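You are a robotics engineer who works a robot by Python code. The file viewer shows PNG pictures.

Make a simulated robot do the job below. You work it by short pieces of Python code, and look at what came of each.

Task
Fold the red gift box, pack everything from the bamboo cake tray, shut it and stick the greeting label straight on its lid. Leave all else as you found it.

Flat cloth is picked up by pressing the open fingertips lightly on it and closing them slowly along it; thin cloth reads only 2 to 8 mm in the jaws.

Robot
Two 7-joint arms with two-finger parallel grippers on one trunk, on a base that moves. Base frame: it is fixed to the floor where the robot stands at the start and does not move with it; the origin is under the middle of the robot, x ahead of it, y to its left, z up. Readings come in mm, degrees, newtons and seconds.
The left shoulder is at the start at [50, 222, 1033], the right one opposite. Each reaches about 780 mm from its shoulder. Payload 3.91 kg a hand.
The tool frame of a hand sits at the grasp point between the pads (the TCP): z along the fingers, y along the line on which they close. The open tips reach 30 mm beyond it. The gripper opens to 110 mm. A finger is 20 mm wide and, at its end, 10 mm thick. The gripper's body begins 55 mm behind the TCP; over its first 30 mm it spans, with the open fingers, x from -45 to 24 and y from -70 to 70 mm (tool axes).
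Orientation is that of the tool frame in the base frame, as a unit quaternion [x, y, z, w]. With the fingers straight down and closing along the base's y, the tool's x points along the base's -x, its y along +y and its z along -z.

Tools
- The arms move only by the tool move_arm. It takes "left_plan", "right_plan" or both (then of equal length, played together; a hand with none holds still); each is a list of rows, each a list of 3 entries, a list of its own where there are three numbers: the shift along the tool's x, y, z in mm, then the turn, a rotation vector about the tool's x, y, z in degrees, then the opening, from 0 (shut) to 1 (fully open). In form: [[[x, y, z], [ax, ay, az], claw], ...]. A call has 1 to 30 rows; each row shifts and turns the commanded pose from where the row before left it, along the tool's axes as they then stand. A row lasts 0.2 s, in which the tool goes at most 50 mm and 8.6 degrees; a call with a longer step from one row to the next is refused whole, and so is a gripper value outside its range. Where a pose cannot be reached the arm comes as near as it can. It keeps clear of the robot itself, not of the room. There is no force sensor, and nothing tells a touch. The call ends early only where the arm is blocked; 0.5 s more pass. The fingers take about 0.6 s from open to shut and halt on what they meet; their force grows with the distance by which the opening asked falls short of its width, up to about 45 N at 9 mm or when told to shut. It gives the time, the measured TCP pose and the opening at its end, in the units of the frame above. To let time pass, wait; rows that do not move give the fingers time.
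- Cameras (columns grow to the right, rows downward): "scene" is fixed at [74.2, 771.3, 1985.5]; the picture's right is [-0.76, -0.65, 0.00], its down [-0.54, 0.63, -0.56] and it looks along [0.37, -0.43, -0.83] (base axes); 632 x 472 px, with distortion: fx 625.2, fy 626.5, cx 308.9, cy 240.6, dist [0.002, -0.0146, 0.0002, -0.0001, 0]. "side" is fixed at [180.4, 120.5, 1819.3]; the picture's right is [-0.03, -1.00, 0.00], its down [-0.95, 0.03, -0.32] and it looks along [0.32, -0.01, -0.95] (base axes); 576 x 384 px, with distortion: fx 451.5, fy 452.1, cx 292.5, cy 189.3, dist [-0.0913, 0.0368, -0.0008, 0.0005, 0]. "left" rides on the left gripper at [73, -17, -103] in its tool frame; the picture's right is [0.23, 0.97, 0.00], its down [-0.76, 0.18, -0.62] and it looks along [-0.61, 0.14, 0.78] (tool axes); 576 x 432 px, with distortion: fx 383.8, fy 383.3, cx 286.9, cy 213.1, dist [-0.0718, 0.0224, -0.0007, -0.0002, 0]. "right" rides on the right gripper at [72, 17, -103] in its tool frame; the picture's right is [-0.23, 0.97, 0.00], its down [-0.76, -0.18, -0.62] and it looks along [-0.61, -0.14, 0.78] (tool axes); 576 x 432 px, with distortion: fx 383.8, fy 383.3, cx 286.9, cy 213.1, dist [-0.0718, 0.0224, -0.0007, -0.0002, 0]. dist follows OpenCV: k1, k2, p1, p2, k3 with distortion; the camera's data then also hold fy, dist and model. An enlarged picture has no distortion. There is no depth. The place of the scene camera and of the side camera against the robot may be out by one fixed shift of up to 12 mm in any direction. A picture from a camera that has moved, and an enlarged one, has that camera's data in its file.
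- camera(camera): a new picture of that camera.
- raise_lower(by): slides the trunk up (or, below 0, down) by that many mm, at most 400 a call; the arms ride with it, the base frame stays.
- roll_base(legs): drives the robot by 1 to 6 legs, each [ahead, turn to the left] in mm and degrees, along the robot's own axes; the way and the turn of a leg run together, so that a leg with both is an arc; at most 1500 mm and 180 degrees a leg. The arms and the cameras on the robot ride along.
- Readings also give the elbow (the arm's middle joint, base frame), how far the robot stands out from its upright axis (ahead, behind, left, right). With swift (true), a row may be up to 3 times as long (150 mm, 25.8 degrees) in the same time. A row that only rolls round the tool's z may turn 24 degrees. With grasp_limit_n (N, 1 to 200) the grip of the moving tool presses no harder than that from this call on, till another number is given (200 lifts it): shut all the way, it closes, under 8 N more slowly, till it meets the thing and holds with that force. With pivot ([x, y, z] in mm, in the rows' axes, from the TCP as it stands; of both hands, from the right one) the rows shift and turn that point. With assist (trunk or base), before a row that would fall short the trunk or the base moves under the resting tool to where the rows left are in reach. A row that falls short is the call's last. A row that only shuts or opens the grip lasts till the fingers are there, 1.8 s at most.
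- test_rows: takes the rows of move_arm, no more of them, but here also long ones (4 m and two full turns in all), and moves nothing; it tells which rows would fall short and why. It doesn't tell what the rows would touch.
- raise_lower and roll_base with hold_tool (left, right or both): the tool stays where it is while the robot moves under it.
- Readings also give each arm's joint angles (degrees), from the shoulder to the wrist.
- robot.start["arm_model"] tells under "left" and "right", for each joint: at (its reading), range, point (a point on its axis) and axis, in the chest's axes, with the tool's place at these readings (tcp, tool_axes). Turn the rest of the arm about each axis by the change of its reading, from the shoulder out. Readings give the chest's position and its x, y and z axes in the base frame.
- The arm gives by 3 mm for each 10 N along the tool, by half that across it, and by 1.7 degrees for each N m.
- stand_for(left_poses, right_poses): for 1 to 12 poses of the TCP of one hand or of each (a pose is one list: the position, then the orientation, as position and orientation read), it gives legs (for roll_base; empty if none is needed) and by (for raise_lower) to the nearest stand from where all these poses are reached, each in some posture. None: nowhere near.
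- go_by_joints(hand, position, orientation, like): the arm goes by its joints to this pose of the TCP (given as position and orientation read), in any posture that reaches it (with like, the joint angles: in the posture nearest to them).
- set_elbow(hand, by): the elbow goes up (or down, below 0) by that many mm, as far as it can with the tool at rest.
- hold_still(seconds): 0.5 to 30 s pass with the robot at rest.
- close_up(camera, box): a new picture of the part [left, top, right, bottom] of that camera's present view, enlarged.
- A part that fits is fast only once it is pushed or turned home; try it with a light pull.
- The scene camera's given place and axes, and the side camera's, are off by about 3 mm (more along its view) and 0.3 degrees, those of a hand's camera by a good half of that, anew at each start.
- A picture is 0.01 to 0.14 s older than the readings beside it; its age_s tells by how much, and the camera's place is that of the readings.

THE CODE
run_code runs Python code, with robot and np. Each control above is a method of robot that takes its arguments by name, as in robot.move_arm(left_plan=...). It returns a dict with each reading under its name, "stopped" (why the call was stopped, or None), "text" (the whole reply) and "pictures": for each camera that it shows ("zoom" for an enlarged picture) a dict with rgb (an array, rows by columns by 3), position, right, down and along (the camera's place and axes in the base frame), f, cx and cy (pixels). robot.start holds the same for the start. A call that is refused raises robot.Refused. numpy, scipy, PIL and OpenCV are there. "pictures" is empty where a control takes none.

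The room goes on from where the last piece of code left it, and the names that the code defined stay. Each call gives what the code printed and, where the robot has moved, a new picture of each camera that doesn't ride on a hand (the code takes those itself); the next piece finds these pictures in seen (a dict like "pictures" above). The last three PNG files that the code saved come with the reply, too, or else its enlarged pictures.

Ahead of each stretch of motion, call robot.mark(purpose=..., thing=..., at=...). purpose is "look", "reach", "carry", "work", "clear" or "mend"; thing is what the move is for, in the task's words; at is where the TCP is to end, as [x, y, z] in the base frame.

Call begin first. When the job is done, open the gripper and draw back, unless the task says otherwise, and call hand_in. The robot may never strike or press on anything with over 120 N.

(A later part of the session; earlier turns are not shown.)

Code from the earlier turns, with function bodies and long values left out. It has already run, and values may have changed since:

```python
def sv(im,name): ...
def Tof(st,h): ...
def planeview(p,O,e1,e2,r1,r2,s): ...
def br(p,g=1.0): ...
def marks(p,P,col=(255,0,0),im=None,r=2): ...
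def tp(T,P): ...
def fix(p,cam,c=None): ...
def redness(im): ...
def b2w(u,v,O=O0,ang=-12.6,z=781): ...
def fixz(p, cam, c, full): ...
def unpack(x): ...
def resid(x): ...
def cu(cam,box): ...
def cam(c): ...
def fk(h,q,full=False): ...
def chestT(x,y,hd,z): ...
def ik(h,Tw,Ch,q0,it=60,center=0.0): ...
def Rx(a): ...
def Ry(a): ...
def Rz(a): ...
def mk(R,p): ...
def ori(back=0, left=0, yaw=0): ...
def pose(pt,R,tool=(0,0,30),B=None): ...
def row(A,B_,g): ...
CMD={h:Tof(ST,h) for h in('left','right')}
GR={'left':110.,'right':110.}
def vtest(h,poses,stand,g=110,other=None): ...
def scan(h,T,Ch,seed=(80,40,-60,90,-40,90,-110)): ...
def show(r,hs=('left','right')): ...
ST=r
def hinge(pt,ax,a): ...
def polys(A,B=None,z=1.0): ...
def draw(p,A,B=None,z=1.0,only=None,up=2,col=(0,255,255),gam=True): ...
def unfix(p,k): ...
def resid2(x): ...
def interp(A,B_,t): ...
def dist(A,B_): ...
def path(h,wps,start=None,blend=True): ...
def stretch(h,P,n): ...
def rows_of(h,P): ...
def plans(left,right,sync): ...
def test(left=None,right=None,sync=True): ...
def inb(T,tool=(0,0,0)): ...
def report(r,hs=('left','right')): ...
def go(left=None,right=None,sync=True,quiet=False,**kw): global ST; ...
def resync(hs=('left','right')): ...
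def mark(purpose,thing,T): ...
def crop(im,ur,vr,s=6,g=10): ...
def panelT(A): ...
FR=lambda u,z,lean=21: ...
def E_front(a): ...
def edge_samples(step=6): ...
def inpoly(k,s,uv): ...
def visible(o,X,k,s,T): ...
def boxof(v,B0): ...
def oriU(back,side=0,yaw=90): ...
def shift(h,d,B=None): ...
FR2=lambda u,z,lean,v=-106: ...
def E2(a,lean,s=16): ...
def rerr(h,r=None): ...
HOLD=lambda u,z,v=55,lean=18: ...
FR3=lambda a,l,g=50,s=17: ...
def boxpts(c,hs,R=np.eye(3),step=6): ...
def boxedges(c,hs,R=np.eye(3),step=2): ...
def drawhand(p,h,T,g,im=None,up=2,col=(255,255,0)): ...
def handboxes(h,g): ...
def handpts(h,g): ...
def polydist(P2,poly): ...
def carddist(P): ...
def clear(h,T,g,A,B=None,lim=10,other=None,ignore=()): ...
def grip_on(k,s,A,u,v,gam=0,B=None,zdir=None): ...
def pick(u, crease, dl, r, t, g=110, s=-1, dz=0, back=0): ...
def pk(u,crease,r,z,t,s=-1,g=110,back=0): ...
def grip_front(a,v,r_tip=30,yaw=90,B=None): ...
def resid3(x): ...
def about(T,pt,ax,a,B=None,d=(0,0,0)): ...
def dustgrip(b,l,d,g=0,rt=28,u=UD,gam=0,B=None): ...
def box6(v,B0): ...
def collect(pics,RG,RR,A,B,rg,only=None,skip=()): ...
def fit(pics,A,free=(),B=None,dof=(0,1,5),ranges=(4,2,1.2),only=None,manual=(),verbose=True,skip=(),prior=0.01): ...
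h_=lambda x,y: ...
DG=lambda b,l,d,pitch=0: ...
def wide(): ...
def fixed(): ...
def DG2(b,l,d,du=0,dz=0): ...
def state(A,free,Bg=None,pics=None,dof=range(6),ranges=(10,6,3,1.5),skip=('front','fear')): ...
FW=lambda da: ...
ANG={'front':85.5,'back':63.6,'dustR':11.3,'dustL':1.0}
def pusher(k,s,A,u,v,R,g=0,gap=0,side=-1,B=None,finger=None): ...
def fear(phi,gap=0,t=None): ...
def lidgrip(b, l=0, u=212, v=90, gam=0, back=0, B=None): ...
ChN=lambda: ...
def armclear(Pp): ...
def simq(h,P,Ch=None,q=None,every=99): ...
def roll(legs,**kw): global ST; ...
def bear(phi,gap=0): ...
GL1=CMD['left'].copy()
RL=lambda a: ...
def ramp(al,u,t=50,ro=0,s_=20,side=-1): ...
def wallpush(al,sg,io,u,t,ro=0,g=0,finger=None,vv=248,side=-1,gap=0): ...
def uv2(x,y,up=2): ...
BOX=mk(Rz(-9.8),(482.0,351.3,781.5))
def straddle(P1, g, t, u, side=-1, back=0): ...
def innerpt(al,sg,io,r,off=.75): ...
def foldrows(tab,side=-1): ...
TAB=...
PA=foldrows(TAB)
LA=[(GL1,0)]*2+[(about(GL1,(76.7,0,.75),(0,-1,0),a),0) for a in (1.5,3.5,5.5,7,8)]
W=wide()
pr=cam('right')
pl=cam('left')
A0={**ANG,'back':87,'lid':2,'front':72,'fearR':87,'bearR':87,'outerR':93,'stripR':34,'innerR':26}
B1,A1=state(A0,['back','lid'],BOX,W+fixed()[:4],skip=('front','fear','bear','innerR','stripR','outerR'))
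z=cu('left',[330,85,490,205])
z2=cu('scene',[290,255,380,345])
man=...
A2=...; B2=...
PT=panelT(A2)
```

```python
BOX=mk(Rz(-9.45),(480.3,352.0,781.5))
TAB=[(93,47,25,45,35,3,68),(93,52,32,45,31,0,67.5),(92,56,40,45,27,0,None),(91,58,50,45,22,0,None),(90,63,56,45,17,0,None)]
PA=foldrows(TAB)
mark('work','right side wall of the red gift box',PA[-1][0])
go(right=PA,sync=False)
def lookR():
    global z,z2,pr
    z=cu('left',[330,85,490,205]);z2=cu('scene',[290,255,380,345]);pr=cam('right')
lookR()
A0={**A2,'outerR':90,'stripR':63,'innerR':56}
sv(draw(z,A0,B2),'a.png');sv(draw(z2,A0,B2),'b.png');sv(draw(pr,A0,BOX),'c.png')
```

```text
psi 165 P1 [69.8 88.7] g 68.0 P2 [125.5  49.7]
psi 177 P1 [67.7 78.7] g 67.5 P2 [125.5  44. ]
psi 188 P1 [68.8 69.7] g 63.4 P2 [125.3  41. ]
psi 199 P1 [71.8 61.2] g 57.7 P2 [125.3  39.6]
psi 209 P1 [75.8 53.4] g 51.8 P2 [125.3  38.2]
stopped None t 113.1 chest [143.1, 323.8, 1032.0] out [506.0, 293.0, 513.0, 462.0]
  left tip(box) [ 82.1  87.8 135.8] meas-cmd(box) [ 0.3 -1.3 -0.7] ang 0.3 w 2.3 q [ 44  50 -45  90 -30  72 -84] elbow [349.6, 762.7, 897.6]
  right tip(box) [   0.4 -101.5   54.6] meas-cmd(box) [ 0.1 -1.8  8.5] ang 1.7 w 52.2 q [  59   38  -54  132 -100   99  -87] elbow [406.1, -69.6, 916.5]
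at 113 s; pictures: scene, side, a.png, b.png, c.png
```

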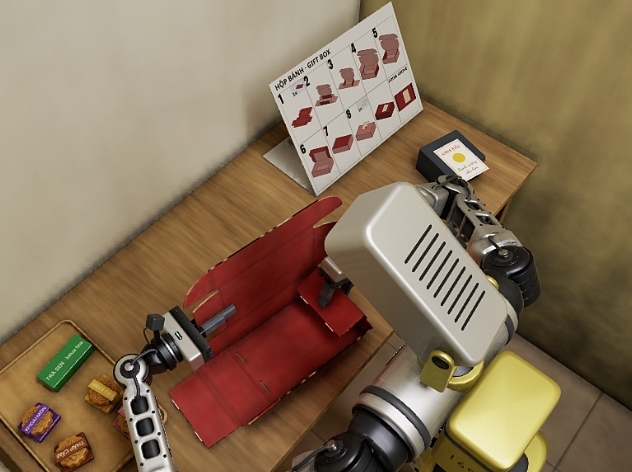

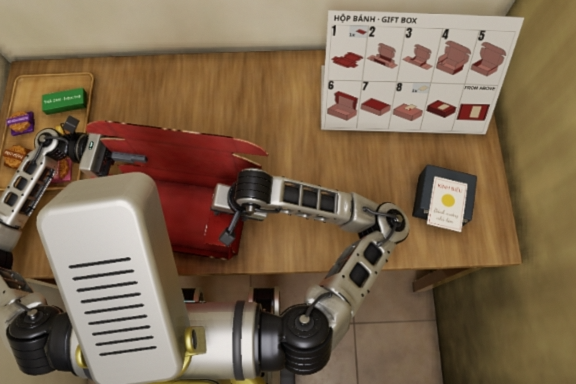

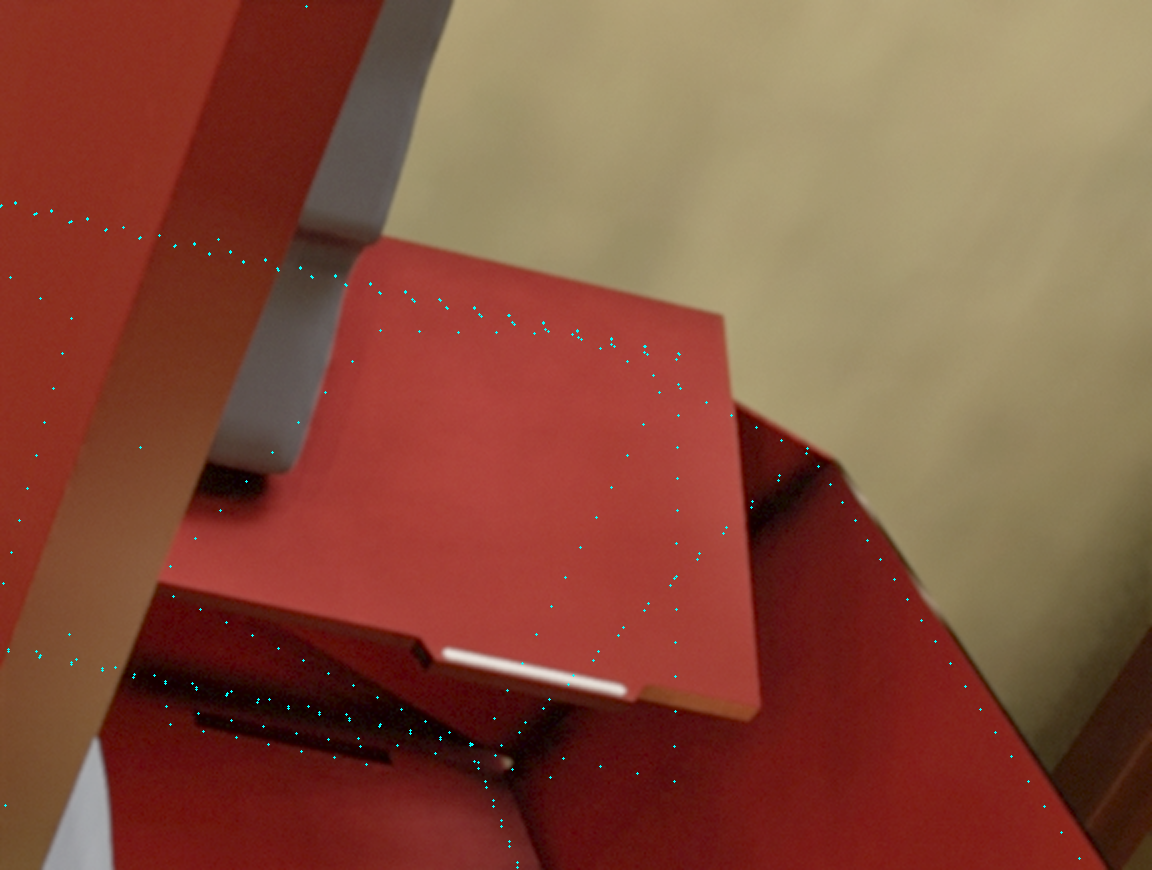

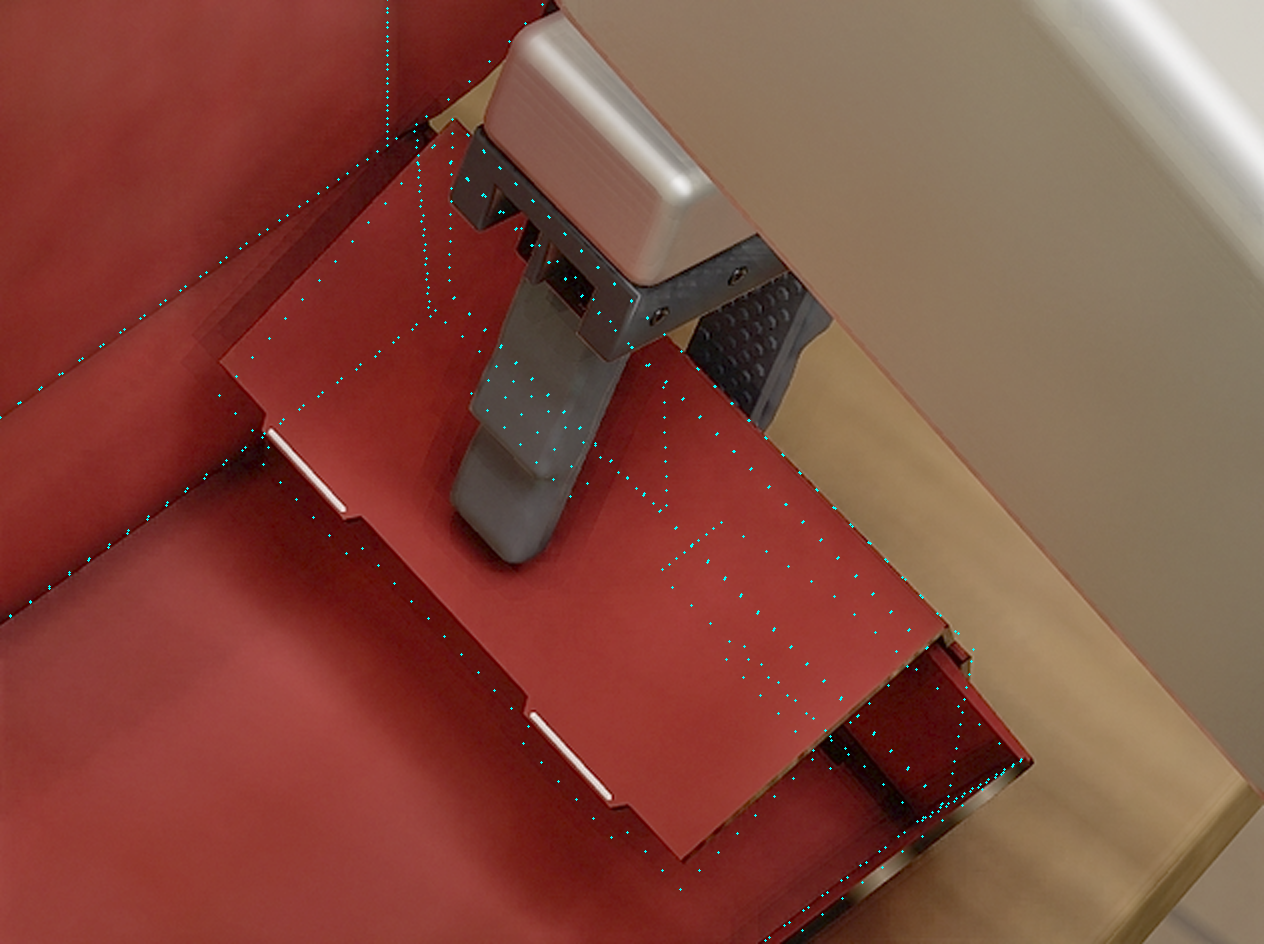

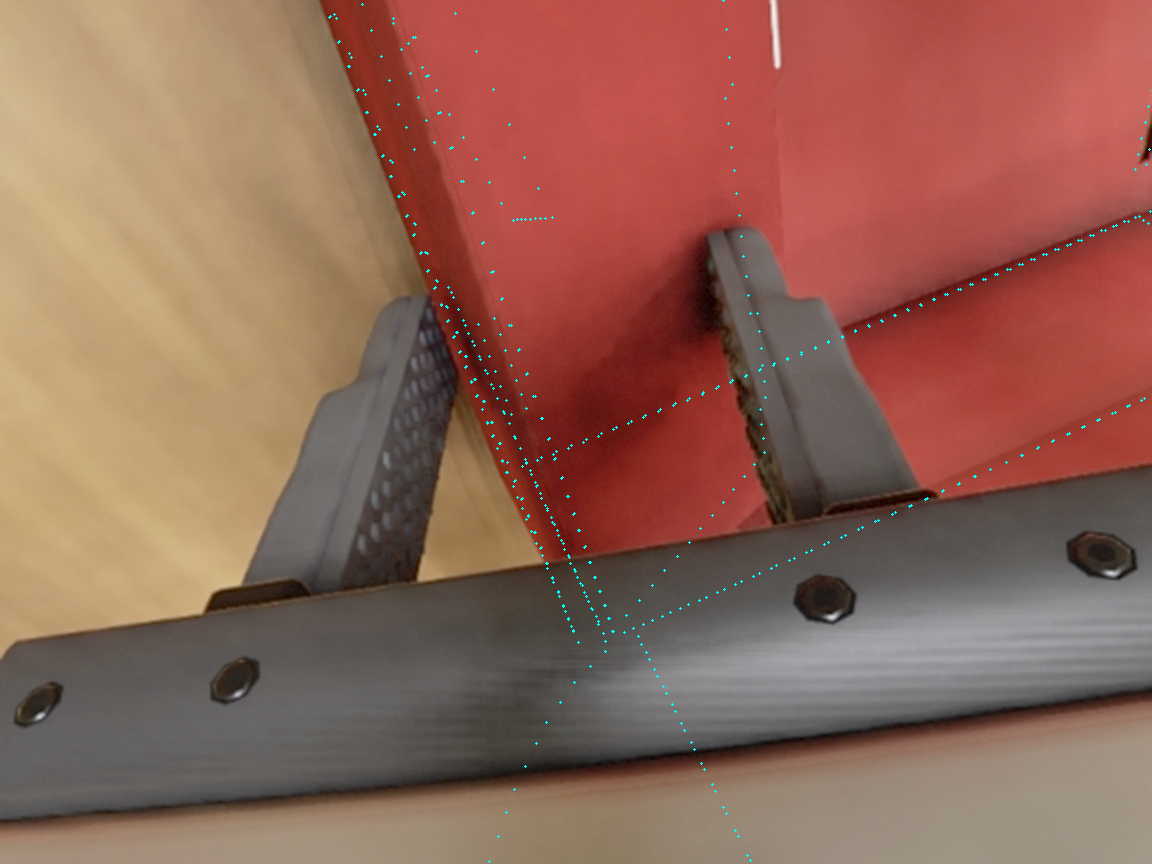

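```python
man=[(z,'fear',-1,(-143.5,117.6),uv2(836,461)),(z,'inner',-1,(-71,270.7),uv2(755,713)),(z,'inner',-1,(-73.8,203.5),uv2(721,321)),(z,'base',-1,(-76.7,117.6),uv2(510,765)),(z,'base',-1,(-56.5,112),uv2(391,764)),(z,'base',-1,(-24.6,112),uv2(197,724)),
 (z,'fear',-1,(-80,150),uv2(380,688)),
 (z2,'fear',-1,(-143.5,117.6),uv2(1031,763)),(z2,'inner',-1,(-71,270.7),uv2(685,860)),(z2,'inner',-1,(71,270.7),uv2(220,364)),(z2,'outer',-1,(-78.2,193.6),uv2(968,658)),(z2,'inner',-1,(73.8,203.5),uv2(455,122)),(z2,'inner',-1,(-73.8,203.5),uv2(948,628))]
del man[6]
B3,A3=fit([z,z2],{**A2,'stripR':20,'innerR':90},['front','outerR','stripR','innerR'],B=B2,dof=(0,1,2,5),ranges=(),manual=man,prior=0.02)
PT=panelT(A3)
print('ear peak',tp(PT['fear',-1],(-140.4,-165,.75)),'H2',tp(PT['inner',-1],(0,-203.5,.75)),'H1',tp(PT['strip',-1],(0,-193.6,.75)))
sv(draw(z,A3,B3),'a.png');sv(draw(z2,A3,B3),'b.png')
z3=cu('side',[195,180,265,270]);sv(draw(z3,A3,B3),'c.png')
print(rerr('right'),ST['right_joint angles'])
```

```text
pose [478.  353.5 780.8] yaw -10.17 pitch -0.1 roll -0.1 {'front': 69.6, 'outerR': 91.6, 'stripR': 20.5, 'innerR': 89.3} n 0 med 0.00 {}
  manual res [-0.1 -1.6 -0.8 -1.8 -0.7 -1.9 -1.1  0.2 -0.4 -0.3 -0.8 -0.4 -0.8  1.7 -0.4  1.6  0.6  0.6  0.8  0.9  0.3  1.  -0.4  1.4]
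ear peak [ -55.2 -108.7   76.7] H2 [   0.  -118.7   79.2] H1 [   0.  -122.4   70. ]
[ 1.5 -0.7 -0.1] [59.1, 37.6, -54.3, 132.2, -100.3, 98.7, -86.9]
at 113 s; pictures: a.png, b.png, c.png
```

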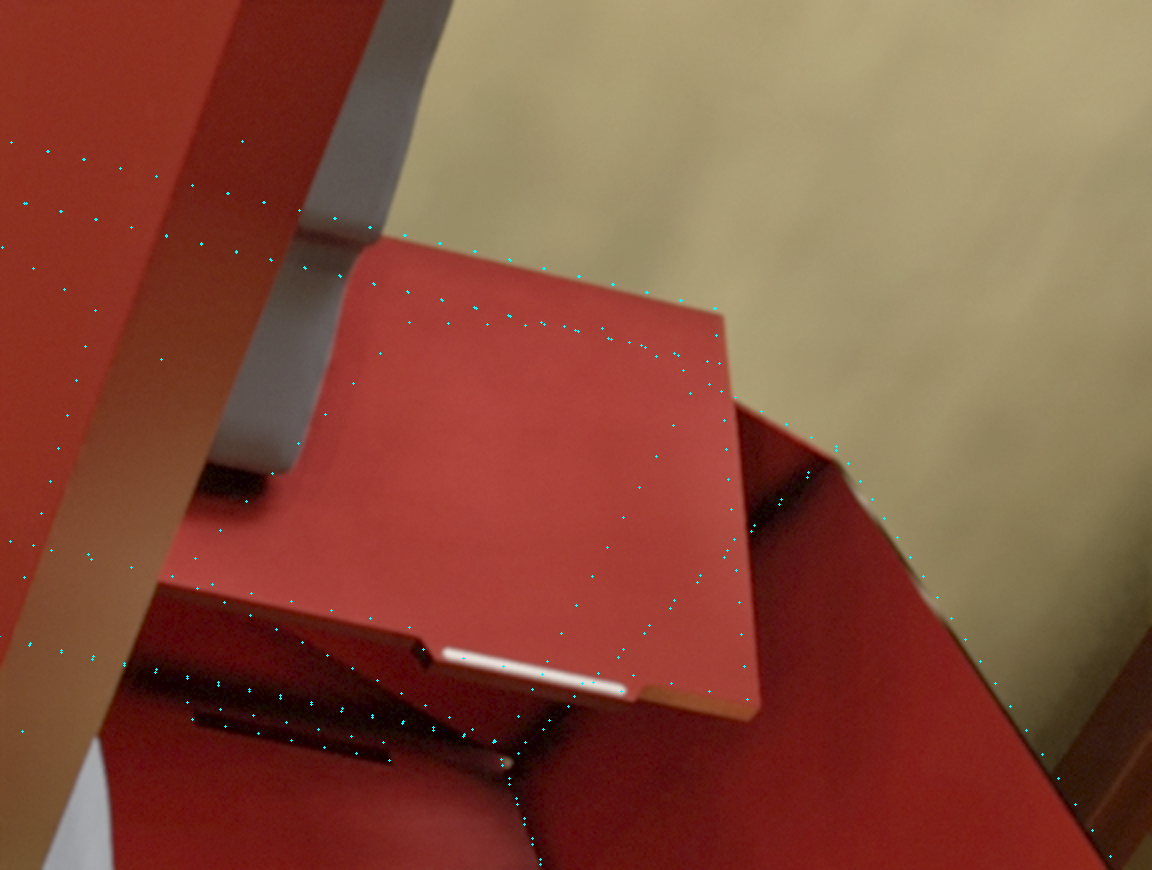

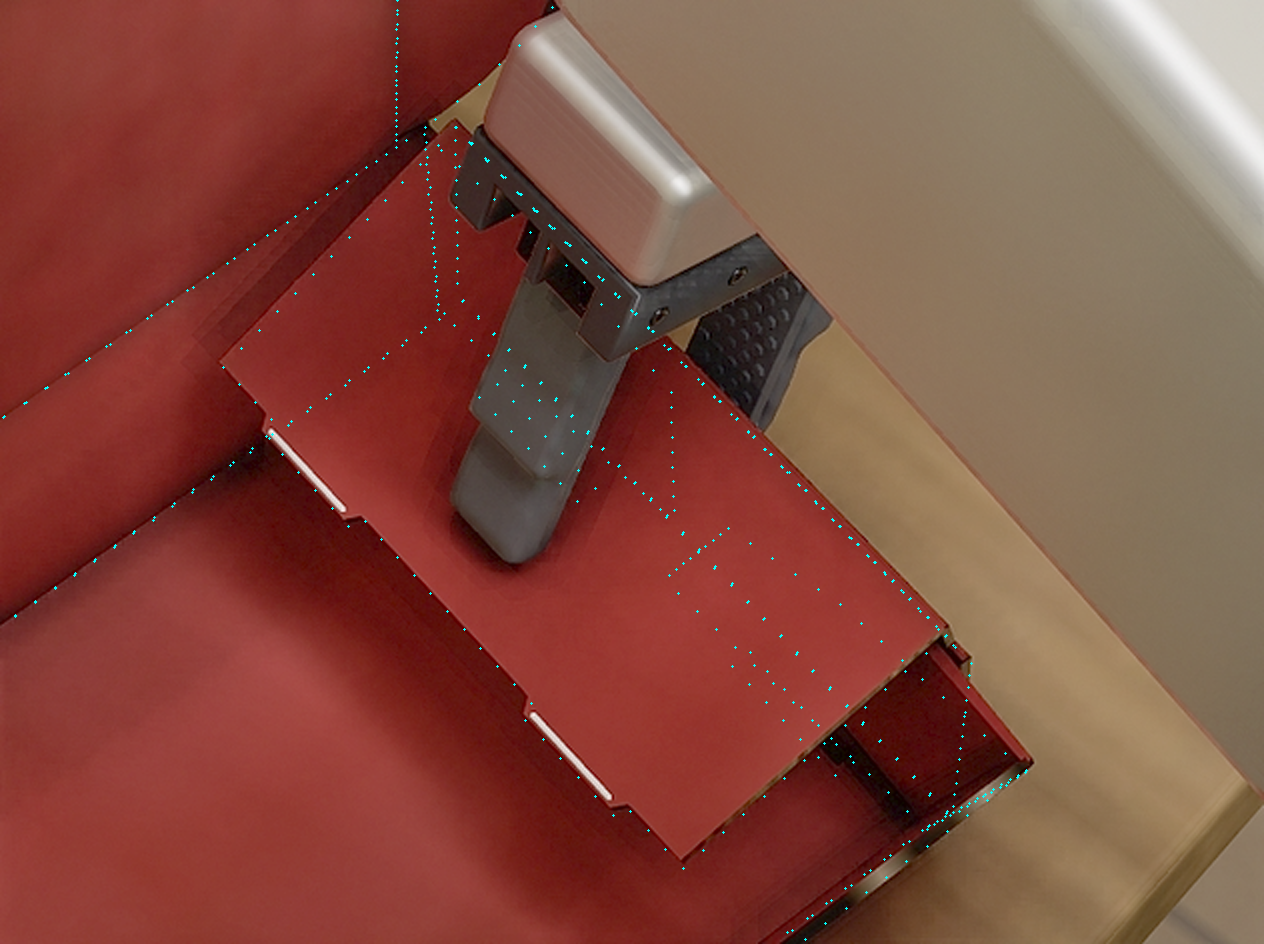

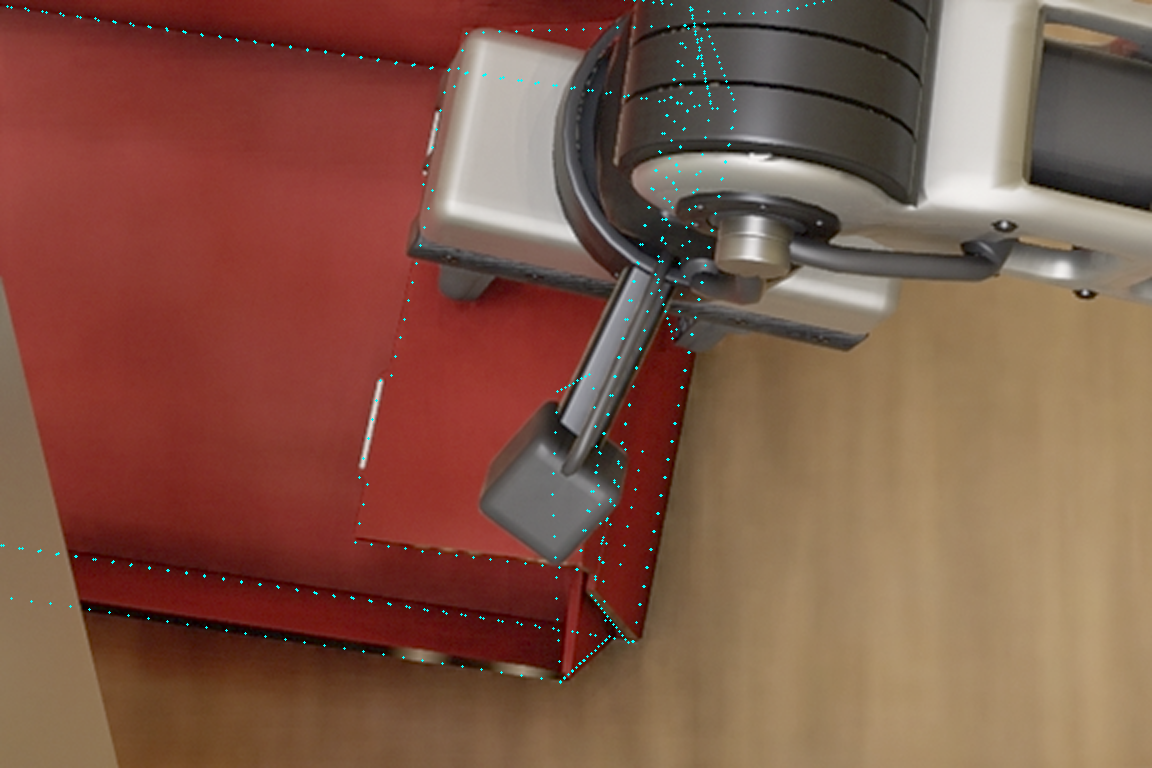

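```python
W=wide()
B4,A4=state({**A3,'fearR':95},['back','lid'],BOX,W+fixed()[:4],skip=('front','fear','bear','innerR','stripR','outerR'))
def diag(wz,uc,gam,tau,beta,g,side=-1):
    R=ori(beta,side*tau)@Rz(-side*gam)
    return pose((uc,side*wz[0],wz[1]),R,tool=(-8,-side*g/2,30))
def padinfo(T,g,pts,side=-1):
    # box points in the outer pad's frame: lateral (outward +), gap to the pad face, distance up from the tip
    Q=tp(np.linalg.inv(T)@BOX,[(p[0],side*p[1],p[2]) for p in pts])
    return np.c_[-Q[:,0],g/2-side*Q[:,1],30-Q[:,2]].round(1).tolist()
def Kpt(phi,h=66.8):
    a=np.radians(phi);return (-76.7-h*np.cos(a)-.75*np.sin(a),118.35,.75+h*np.sin(a))
def corners(T,g,side=-1):
    return (tp(np.linalg.inv(BOX)@T,[(10,side*g/2,30),(-10,side*g/2,30)])*[1,side,1]).round(1).tolist()
from scipy.optimize import brentq
def g_wall(wz,uc,gam,tau,beta,w=125.6):
    return brentq(lambda g:min(c[1] for c in (tp(np.linalg.inv(BOX)@diag(wz,uc,gam,tau,beta,g),[(9,-g/2,30),(-9,-g/2,30)])*[1,-1,1]))-w,0,200)
D1=[]
for wz,uc,gam,tau,beta,g in [((77,68),2,0,20,0,None),((80,80),0,6,22,0,None),((83,79),-4,14,22,1,None),((85,77),-8,22,22,2,None),((87,75),-12,30,22,3,None),((87,74),-14,38,21,4,None),((87,73),-14,46,20,5,None),((86.5,72),-14,53,20,5,90),((86,71.5),-14,60,20,5,98),((86,71),-14,66,20,5,97)]:
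    g=g_wall(wz,uc,gam,tau,beta) if g is None else g
    T=diag(wz,uc,gam,tau,beta,g);D1.append((T,g))
    print(gam,'g %.1f'%g,corners(T,g),padinfo(T,g,[Kpt(69.6),Kpt(69.6,52),(-78.2,125,60)]))
simq('right',D1,every=2)
print(test(right=D1,sync=False))
```

```text
pose [479.8 352.2 780.6] yaw -9.89 pitch -0.6 roll -0.0 {'back': 85.6, 'lid': 3.8} n 613 med 0.26 {'dustL': 73, 'dustR': 13, 'tuckL': 69, 'tuckR': 80, 'tearL': 50, 'tearR': 46, 'outerL': 5, 'stripL': 5, 'innerL': 57, 'innerR': 81, 'slot1L': 35, 'slot2L': 36, 'outerR': 1}
[[-76.3, 124.7, -1.7], [-78.2, -123.3, -1.7], [77.1, 123.6, -0.1], [75.2, -124.4, -0.1]]
0 g 51.7 [[-16.0, 125.6, 50.3], [4.0, 125.6, 50.3]] [[-94.7, 11.3, 9.8], [-89.5, 6.5, -3.3], [-72.2, 3.9, 8.9]]
6 g 51.2 [[-23.3, 125.5, 61.6], [-3.4, 127.4, 60.8]] [[-87.8, -0.8, -1.1], [-82.1, -5.5, -13.9], [-64.6, -5.9, -1.7]]
14 g 51.8 [[-34.0, 125.4, 61.3], [-14.6, 130.0, 59.8]] [[-76.5, -9.1, 0.4], [-70.4, -12.9, -12.5], [-52.9, -10.8, -0.6]]
22 g 54.6 [[-45.1, 125.2, 59.3], [-26.6, 132.4, 57.1]] [[-64.4, -13.5, 3.1], [-58.1, -16.5, -10.0], [-40.8, -11.9, 1.7]]
30 g 59.0 [[-57.0, 125.1, 57.1], [-39.7, 134.7, 54.1]] [[-51.9, -14.2, 5.6], [-45.5, -16.5, -7.5], [-28.8, -9.5, 3.8]]
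38 g 67.6 [[-69.7, 125.0, 55.2], [-54.0, 136.9, 51.9]] [[-39.7, -11.6, 7.3], [-33.3, -12.9, -5.9], [-17.5, -3.7, 5.0]]
46 g 79.9 [[-83.7, 124.9, 52.7], [-69.9, 138.8, 48.9]] [[-28.3, -4.9, 9.2], [-22.1, -5.3, -4.2], [-7.5, 6.1, 6.4]]
53 g 90.0 [[-96.4, 121.4, 51.6], [-84.4, 136.8, 47.1]] [[-17.6, 1.4, 10.3], [-11.4, 1.8, -3.1], [1.8, 14.8, 7.5]]
60 g 98.0 [[-107.5, 114.6, 52.4], [-97.6, 131.2, 47.3]] [[-6.3, 6.9, 11.0], [-0.2, 8.0, -2.5], [11.3, 22.5, 8.1]]
66 g 97.0 [[-109.6, 104.8, 55.3], [-101.5, 122.2, 49.7]] [[3.2, 5.0, 11.4], [9.1, 6.7, -2.0], [19.0, 22.4, 8.6]]
   right 0 [ 58  39 -53 134 -99  98 -86] err 0 0 elbow [402. -75. 916.]
   right 2 [ 58  40 -50 138 -98  98 -70] err 0 0 elbow [398. -80. 916.]
   right 4 [  60   42  -54  142 -100   95  -50] err 1 0 elbow [398. -86. 926.]
   right 5 [ 78  46 -73 142 -96  83 -38] err 6 2 elbow [ 407. -100.  992.]
   right 6 [ 106   44 -100  142  -90   65  -26] err 10 3 elbow [ 407.  -95. 1092.]
   right 7 [ 129   36 -122  142  -83   46  -19] err 12 3 elbow [ 391.  -63. 1180.]
   right 8 [ 145   23 -136  142  -72   27  -17] err 13 4 elbow [ 362.   -5. 1252.]
   right 9 [ 155   11 -144  142  -48   14  -31] err 12 3 elbow [ 331.   54. 1291.]
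   arm clearance {}
10 rows: right hand would fall short: row 7, 8, 9 (row 7: joint 4 at its end (1 is at the shoulder); short by 9.0 mm and 8.0 degrees; the last pose is in reach with the trunk moved by -100.0 mm; with assist the robot looks for a place from which the rows are in reach)
at 113 s; pictures: scene, side, 472_zoom.png, 473_zoom.png, 474_zoom.png
```

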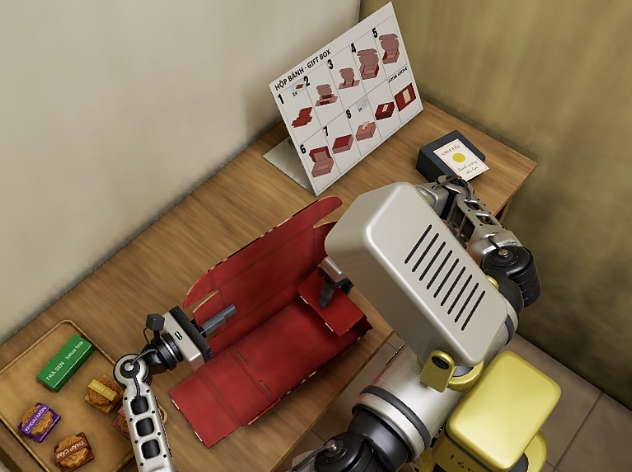

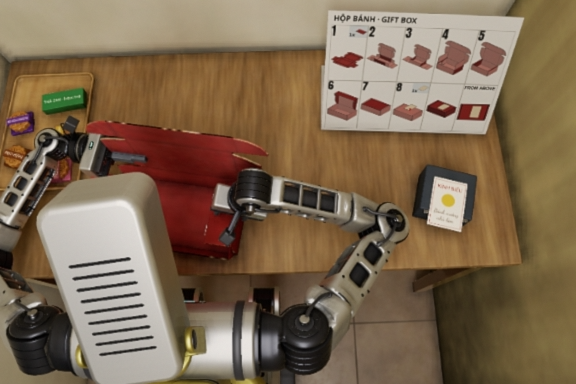

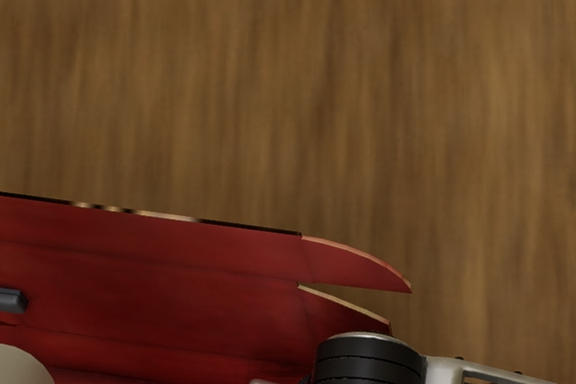

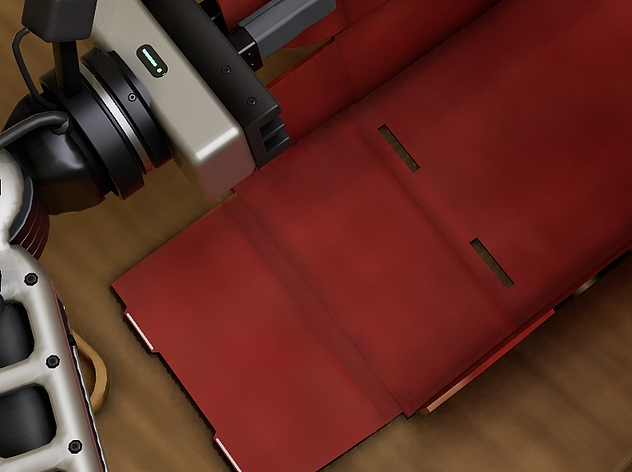

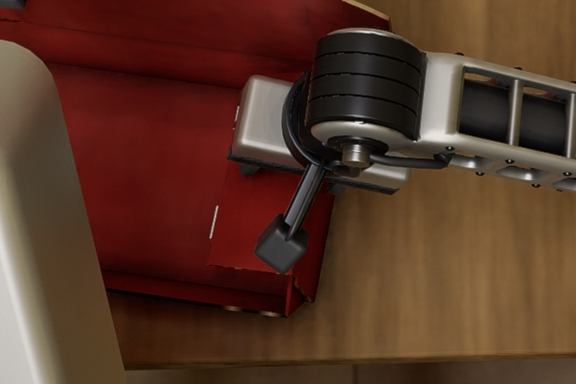

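```python
from scipy.optimize import fsolve
def cornerfold(al,sg,io,r,gam,tau,beta,Q=(-79.7,123),zq=60,side=-1):
    # inner finger's corner on the inner wall, outer pad's middle line through Q at height zq
    wz=innerpt(al,sg,io,r)
    def f(x):
        p=padinfo0(diag(wz,x[0],gam,tau,beta,x[1],side),x[1],(Q[0],Q[1],zq),side);return [p[0],p[1]]
    uc,g=fsolve(f,[-30,60]);return diag(wz,uc,gam,tau,beta,g,side),g,wz,uc
def padinfo0(T,g,p,side=-1):
    Q=tp(np.linalg.inv(T)@BOX,(p[0],side*p[1],p[2]));return np.array([-Q[0],g/2-side*Q[1],30-Q[2]])
D2=[]
for al,sg,io,r,gam,tau,beta,Q in [(91,42,60,32,61,18,4,(-92,121)),(91,44,60,32,57,16,3,(-85,122)),(91,47,62,32,55,13,2,(-80.5,123)),(90,52,67,33,55,9,1,None),(90,58,72,34,55,5,0,None),(90,64,77,35,55,2,0,None),(90,70,82,36,55,0,0,None),(90,76,86,37,55,0,0,None),(90,81,91,38,55,0,0,None),(90,86,94,38,55,0,0,None)]:
    T,g,wz,uc=cornerfold(al,sg,io,r,gam,tau,beta,Q or (-79.7,123));D2.append((T,g))
    print(al+sg+io,'g %.1f'%g,wz.round(1),'uc %.1f'%uc,corners(T,g),padinfo(T,g,[Kpt(85),Kpt(85,50),(-78.2,125,69),(-78.2,125,50)]))
for dx,dy in((-60,0),(-80,0),(-100,0)):
    Ch=ChN().copy();Ch[:3,3]+=[dx,dy,0];print(dx)
    simq('right',D1+D2,Ch,every=5);simq('left',[(CMD['left'],0)],Ch)
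```

```text
193 g 92.0 [85.  70.8] uc -7.4 [[-96.4, 110.5, 56.0], [-86.7, 127.3, 51.2]] [[0.3, 10.3, 12.2], [4.9, 8.1, -3.7], [7.9, 12.1, 15.6], [12.4, 8.2, -2.5]]
195 g 82.4 [85.  69.5] uc -11.3 [[-90.2, 112.5, 57.3], [-79.3, 128.8, 53.2]] [[-3.5, 4.7, 10.8], [0.7, 2.7, -5.3], [4.3, 5.9, 14.1], [8.2, 2.2, -4.2]]
200 g 77.8 [85.4 66.4] uc -12.1 [[-86.1, 113.9, 57.2], [-74.6, 130.0, 53.9]] [[-6.5, 1.4, 10.7], [-2.9, 0.0, -5.6], [1.4, 2.2, 13.7], [4.6, -0.8, -4.8]]
209 g 73.2 [87.3 60.8] uc -15.1 [[-85.3, 114.0, 55.3], [-73.9, 130.2, 53.0]] [[-6.7, 0.5, 12.5], [-3.9, -0.1, -4.1], [1.4, 1.0, 15.1], [3.7, -0.9, -3.7]]
220 g 68.9 [89.4 54. ] uc -18.7 [[-85.4, 114.1, 51.9], [-74.0, 130.4, 50.4]] [[-6.4, 0.1, 15.8], [-4.3, 0.5, -0.9], [1.8, 0.5, 18.0], [3.2, -0.4, -0.9]]
231 g 63.3 [92.8 47.7] uc -23.3 [[-85.4, 114.3, 46.9], [-74.0, 130.7, 46.3]] [[-6.1, -0.1, 20.5], [-4.7, 0.8, 3.8], [2.2, 0.3, 22.4], [2.8, -0.1, 3.5]]
242 g 56.0 [97.4 42. ] uc -29.2 [[-85.4, 114.8, 42.0], [-74.0, 131.2, 42.0]] [[-5.9, -0.3, 25.3], [-5.0, 0.9, 8.6], [2.5, 0.1, 27.0], [2.5, 0.1, 8.0]]
252 g 47.1 [102.5  37.5] uc -36.5 [[-85.4, 114.8, 37.5], [-74.0, 131.2, 37.5]] [[-5.9, -0.3, 29.8], [-5.0, 0.9, 13.1], [2.5, 0.1, 31.5], [2.5, 0.1, 12.5]]
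262 g 36.7 [108.5  34.1] uc -45.0 [[-85.4, 114.8, 34.1], [-74.0, 131.2, 34.1]] [[-5.9, -0.3, 33.2], [-5.0, 0.9, 16.5], [2.5, 0.1, 34.9], [2.5, 0.1, 15.9]]
270 g 27.7 [113.7  32.7] uc -52.4 [[-85.4, 114.8, 32.7], [-74.0, 131.2, 32.7]] [[-5.9, -0.3, 34.6], [-5.0, 0.9, 17.8], [2.5, 0.1, 36.3], [2.5, 0.1, 17.3]]
-60
   right 0 [  61   36  -53  121 -100   97  -96] err 0 0 elbow [353. -64. 921.]
   right 5 [  58   37  -51  132 -103   99  -50] err 0 0 elbow [344. -70. 912.]
   right 10 [  58   33  -52  132 -105  104  -24] err 0 0 elbow [357. -48. 907.]
   right 15 [  67   25  -63  123 -100  113  -26] err 0 0 elbow [388. -12. 930.]
   right 19 [  66   27  -66  126 -101  112  -24] err 0 0 elbow [384. -18. 928.]
   arm clearance {}
   left 0 [ 53  40 -47  71 -32  80 -84] err 0 0 elbow [334. 724. 900.]
   arm clearance {'tray': 34}
-80
   right 0 [  62   35  -53  116 -100   97  -99] err 0 0 elbow [338. -59. 923.]
   right 5 [  58   37  -51  128 -104   98  -54] err 0 0 elbow [327. -66. 913.]
   right 10 [  59   32  -52  128 -105  103  -27] err 0 0 elbow [339. -46. 909.]
   right 15 [  67   25  -62  119 -102  113  -30] err 0 0 elbow [369. -10. 931.]
   right 19 [  66   26  -65  122 -102  112  -28] err 0 0 elbow [364. -17. 928.]
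   arm clearance {}
   left 0 [ 56  37 -48  64 -33  83 -85] err 0 0 elbow [330. 709. 905.]
   arm clearance {}
-100
   right 0 [  63   34  -54  111 -100   97 -103] err 0 0 elbow [323. -53. 926.]
   right 5 [  59   36  -51  123 -104   98  -57] err 0 0 elbow [311. -62. 915.]
   right 10 [  60   32  -52  124 -106  102  -31] err 0 0 elbow [322. -44. 911.]
   right 15 [  67   24  -61  114 -103  113  -34] err 0 0 elbow [350.  -7. 931.]
   right 19 [  66   26  -64  118 -103  112  -32] err 0 0 elbow [346. -15. 928.]
   arm clearance {}
   left 0 [ 60  33 -49  55 -34  86 -87] err 0 0 elbow [326. 692. 912.]
   arm clearance {}
at 113 s; pictures: none, as the robot has not moved
```

```python
mark('mend','right side wall of the red gift box',D1[1][0])
go(right=D1[:2],sync=False)
c0={h:Tof(ST,h) for h in('left','right')}
roll([[-60,0]],hold_tool='both')
for h in c0: print(h,(Tof(ST,h)[:3,3]-c0[h][:3,3]).round(1),(Tof(ST,h)[:3,3]-CMD[h][:3,3]).round(1),rerr(h).round(1),ST[h+'_joint angles'])
W=wide();lookR();z3=cu('side',[195,180,265,270])
A0={**A4,'outerR':91,'stripR':32,'innerR':52,'fearR':90}
B4,A4=state(A0,['back','lid'],BOX,W+fixed(),skip=('front','fear','bear','innerR','stripR','outerR'))
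sv(draw(z,A4,B4),'a.png');sv(draw(z2,A4,B4),'b.png');sv(draw(z3,A4,B4),'c.png')
```

```text
stopped None t 114.0 chest [143.8, 324.2, 1031.4] out [507.0, 293.0, 513.0, 472.0]
  left tip(box) [ 83.   88.  136.7] meas-cmd(box) [ 1.3 -1.   0.3] ang 0.3 w 2.3 q [ 44  50 -45  90 -30  72 -84] elbow [349.2, 762.1, 896.4]
  right tip(box) [  -9.8 -102.7   70.2] meas-cmd(box) [ 0.8  0.1 -0.6] ang 0.0 w 52.0 q [ 58  40 -50 136 -97  97 -80] elbow [400.0, -80.4, 920.1]
base [144.4, 323.9, -0.5] -> [82.1, 325.6, -0.8] None
left [ 0.7  0.5 -0.3] [ 1.8 -0.7 -0. ] [ 0.1 -0.1 -0.3] [52.7, 40.1, -46.8, 71.6, -32.7, 79.7, -84.2]
right [0.  0.5 0.3] [ 0.8  0.5 -0.3] [0.  0.  0.2] [60.6, 37.3, -51.1, 122.4, -97.9, 96.5, -90.1]
pose [478.8 353.6 781.9] yaw -9.94 pitch -0.3 roll 0.1 {'back': 85.2, 'lid': 4.6} n 671 med 0.24 {'dustL': 68, 'dustR': 30, 'tuckL': 68, 'tuckR': 80, 'tearL': 52, 'tearR': 51, 'outerL': 4, 'stripL': 6, 'stripR': 3, 'innerL': 62, 'innerR': 56, 'slot1L': 60, 'slot2L': 40, 'outerR': 2}
[[-77.4, 126.0, 0.3], [-79.5, -122.0, -0.3], [76.0, 124.7, 1.1], [73.9, -123.3, 0.6]]
at 116 s; pictures: scene, side, a.png, b.png, c.png
```

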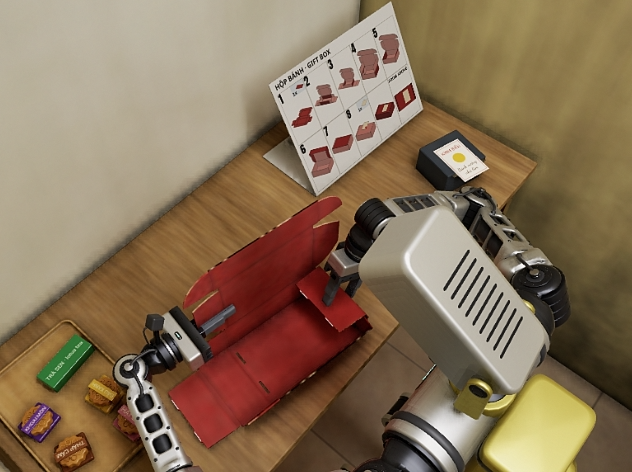

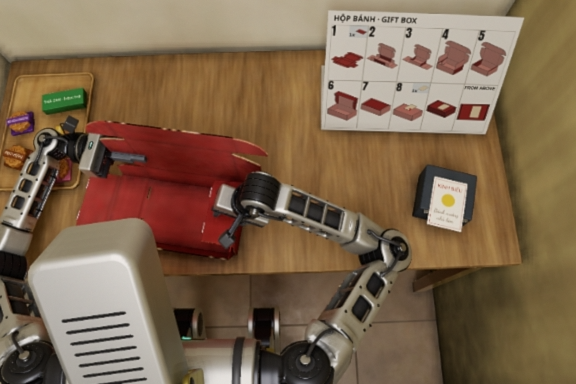

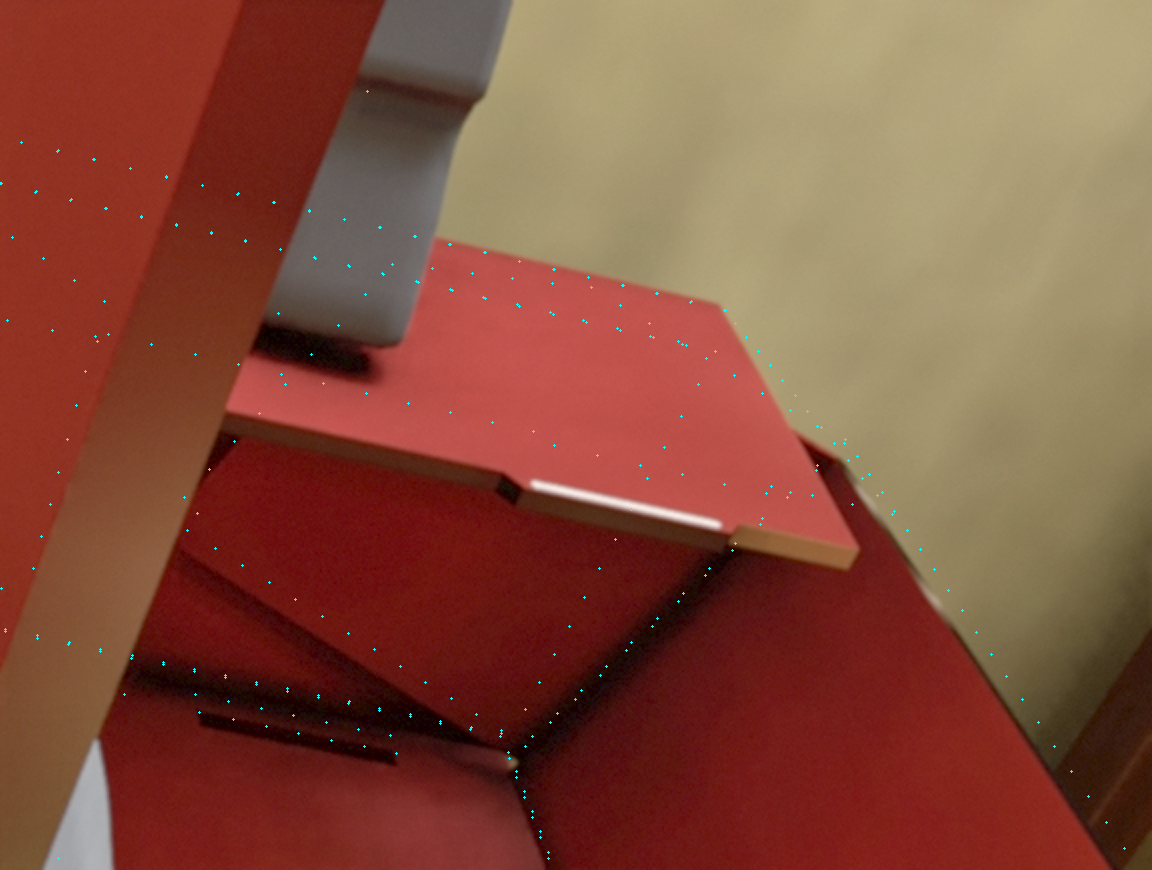

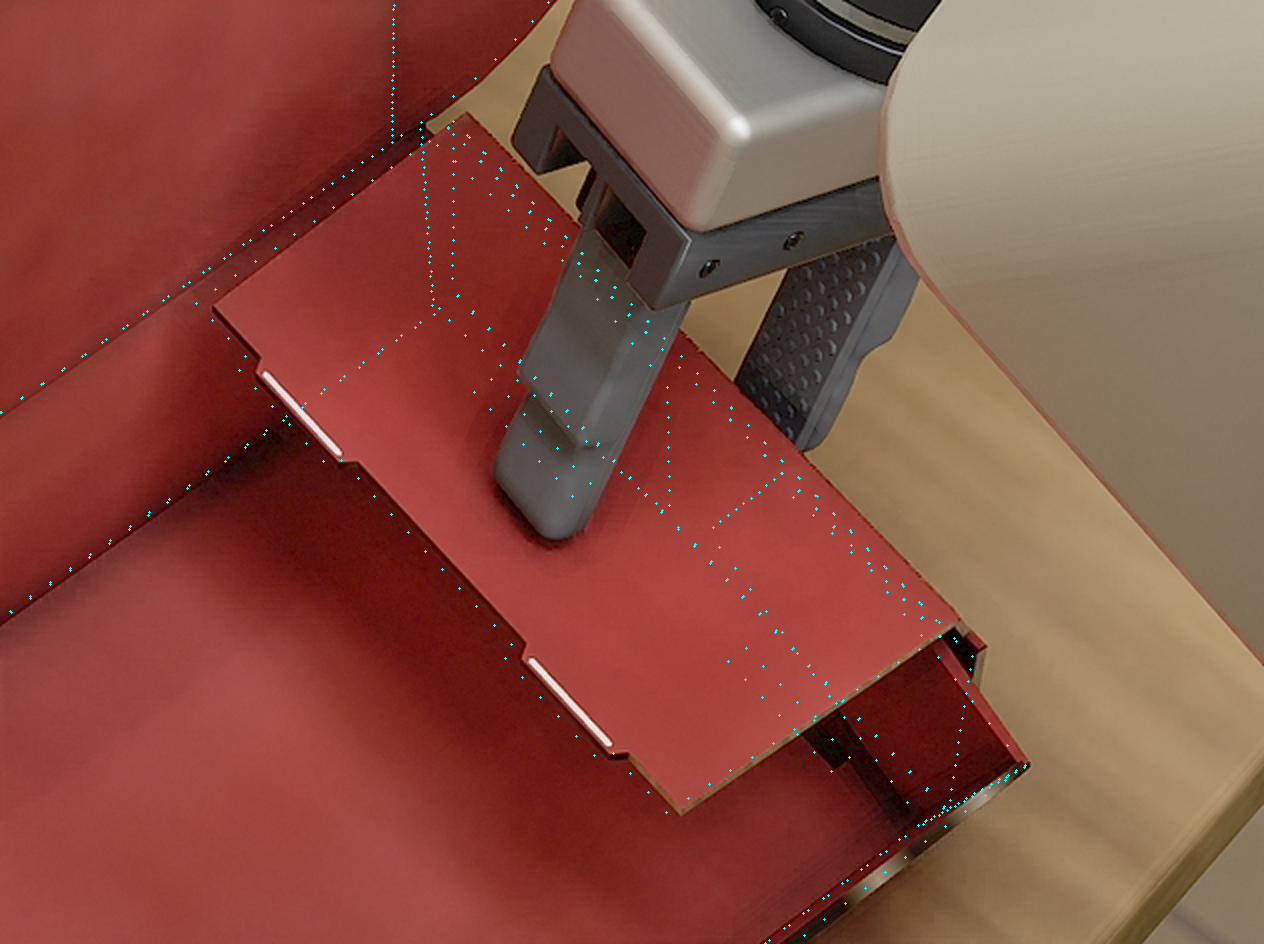

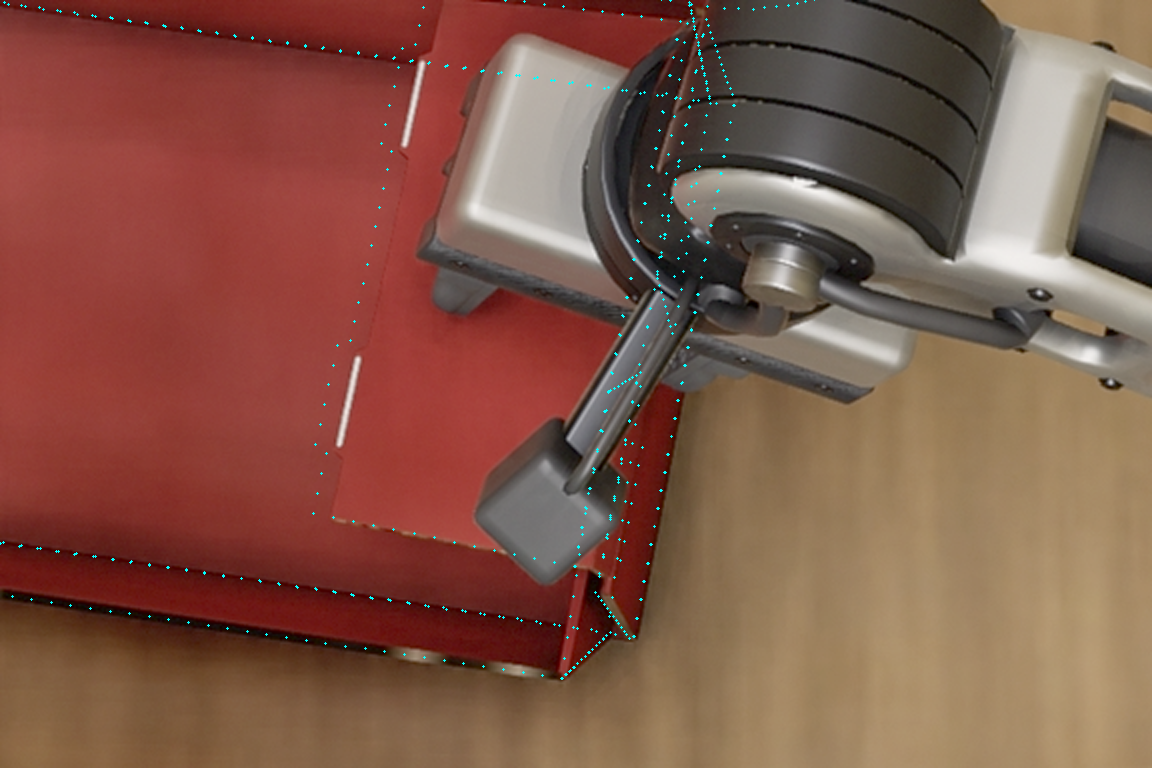

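```python
BOX=mk(Rz(-9.94),(478.8,353.4,781.5))
print(tp(np.linalg.inv(BOX)@CMD['right'],(-8,GR['right']/2,30)))
D1=[]
for wz,uc,gam,tau,beta,g in [((84,79.5),-2,14,22,1,None),((86,78.5),-7,22,22,2,None),((88,77.5),-12,30,22,3,None),((88,76.5),-14,38,21,4,None),((88,75.5),-14,46,20,5,None),((87,74.5),-14,53,20,5,89),((86,73.5),-14,60,20,5,98),((85.5,73),-14,65,20,5,97)]:
    g=g_wall(wz,uc,gam,tau,beta) if g is None else g
    T=diag(wz,uc,gam,tau,beta,g);D1.append((T,g))
    print(gam,'g %.1f'%g,corners(T,g),padinfo(T,g,[Kpt(69.6),Kpt(69.6,56),(-78.2,125,60)]))
print(test(right=D1,sync=False))
mark('mend','front wall and right side wall of the red gift box',D1[-1][0])
go(right=D1,sync=False)
lookR();z3=cu('side',[195,180,265,270])
A0={**A4,'outerR':89,'stripR':25,'innerR':76,'fearR':88}
sv(draw(pr,A0,BOX),'a.png');sv(draw(z2,A0,BOX),'b.png');sv(draw(z3,A0,BOX),'c.png')
```

```text
[  2.4 -81.1  80. ]
14 g 50.7 [[-31.7, 125.4, 62.2], [-12.3, 130.0, 60.7]] [[-78.6, -10.0, -0.4], [-74.2, -12.8, -9.8], [-55.0, -11.7, -1.4]]
22 g 53.5 [[-43.7, 125.2, 61.3], [-25.2, 132.4, 59.1]] [[-65.5, -14.7, 1.4], [-60.9, -16.9, -8.2], [-41.9, -13.2, -0.1]]
30 g 57.7 [[-56.4, 125.1, 60.0], [-39.1, 134.7, 57.1]] [[-52.1, -15.6, 2.9], [-47.3, -17.2, -6.7], [-28.9, -10.8, 1.1]]
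38 g 66.2 [[-68.8, 125.0, 58.2], [-53.1, 136.9, 54.8]] [[-39.9, -13.1, 4.7], [-35.2, -14.1, -5.0], [-17.7, -5.2, 2.3]]
46 g 78.3 [[-82.6, 124.9, 55.7], [-68.7, 138.8, 51.9]] [[-28.5, -6.6, 6.5], [-24.0, -6.9, -3.3], [-7.7, 4.4, 3.7]]
53 g 89.0 [[-95.6, 121.4, 54.4], [-83.6, 136.7, 49.9]] [[-17.4, 0.0, 7.8], [-12.9, 0.3, -2.0], [2.0, 13.4, 5.0]]
60 g 98.0 [[-107.5, 114.6, 54.4], [-97.6, 131.2, 49.3]] [[-5.8, 6.4, 9.1], [-1.3, 7.2, -0.7], [11.8, 22.0, 6.2]]
65 g 97.0 [[-109.2, 105.8, 56.7], [-100.7, 123.1, 51.2]] [[2.5, 4.5, 9.7], [6.9, 5.7, -0.1], [18.7, 21.6, 6.9]]
8 rows: every row is in reach
stopped None t 117.8 chest [84.3, 325.3, 1034.1] out [565.0, 293.0, 475.0, 447.0]
  left tip(box) [ 83.2  88.7 135.6] meas-cmd(box) [ 0.4  0.1 -0.8] ang 0.1 w 2.3 q [ 52  40 -47  72 -33  80 -84] elbow [334.8, 725.6, 899.6]
  right tip(box) [-59.5 -95.2  65.7] meas-cmd(box) [1.4 1.2 1. ] ang 0.6 w 98.2 q [  60   34  -55  136 -106  100  -16] elbow [354.7, -54.3, 915.7]
at 118 s; pictures: scene, side, a.png, b.png, c.png
```

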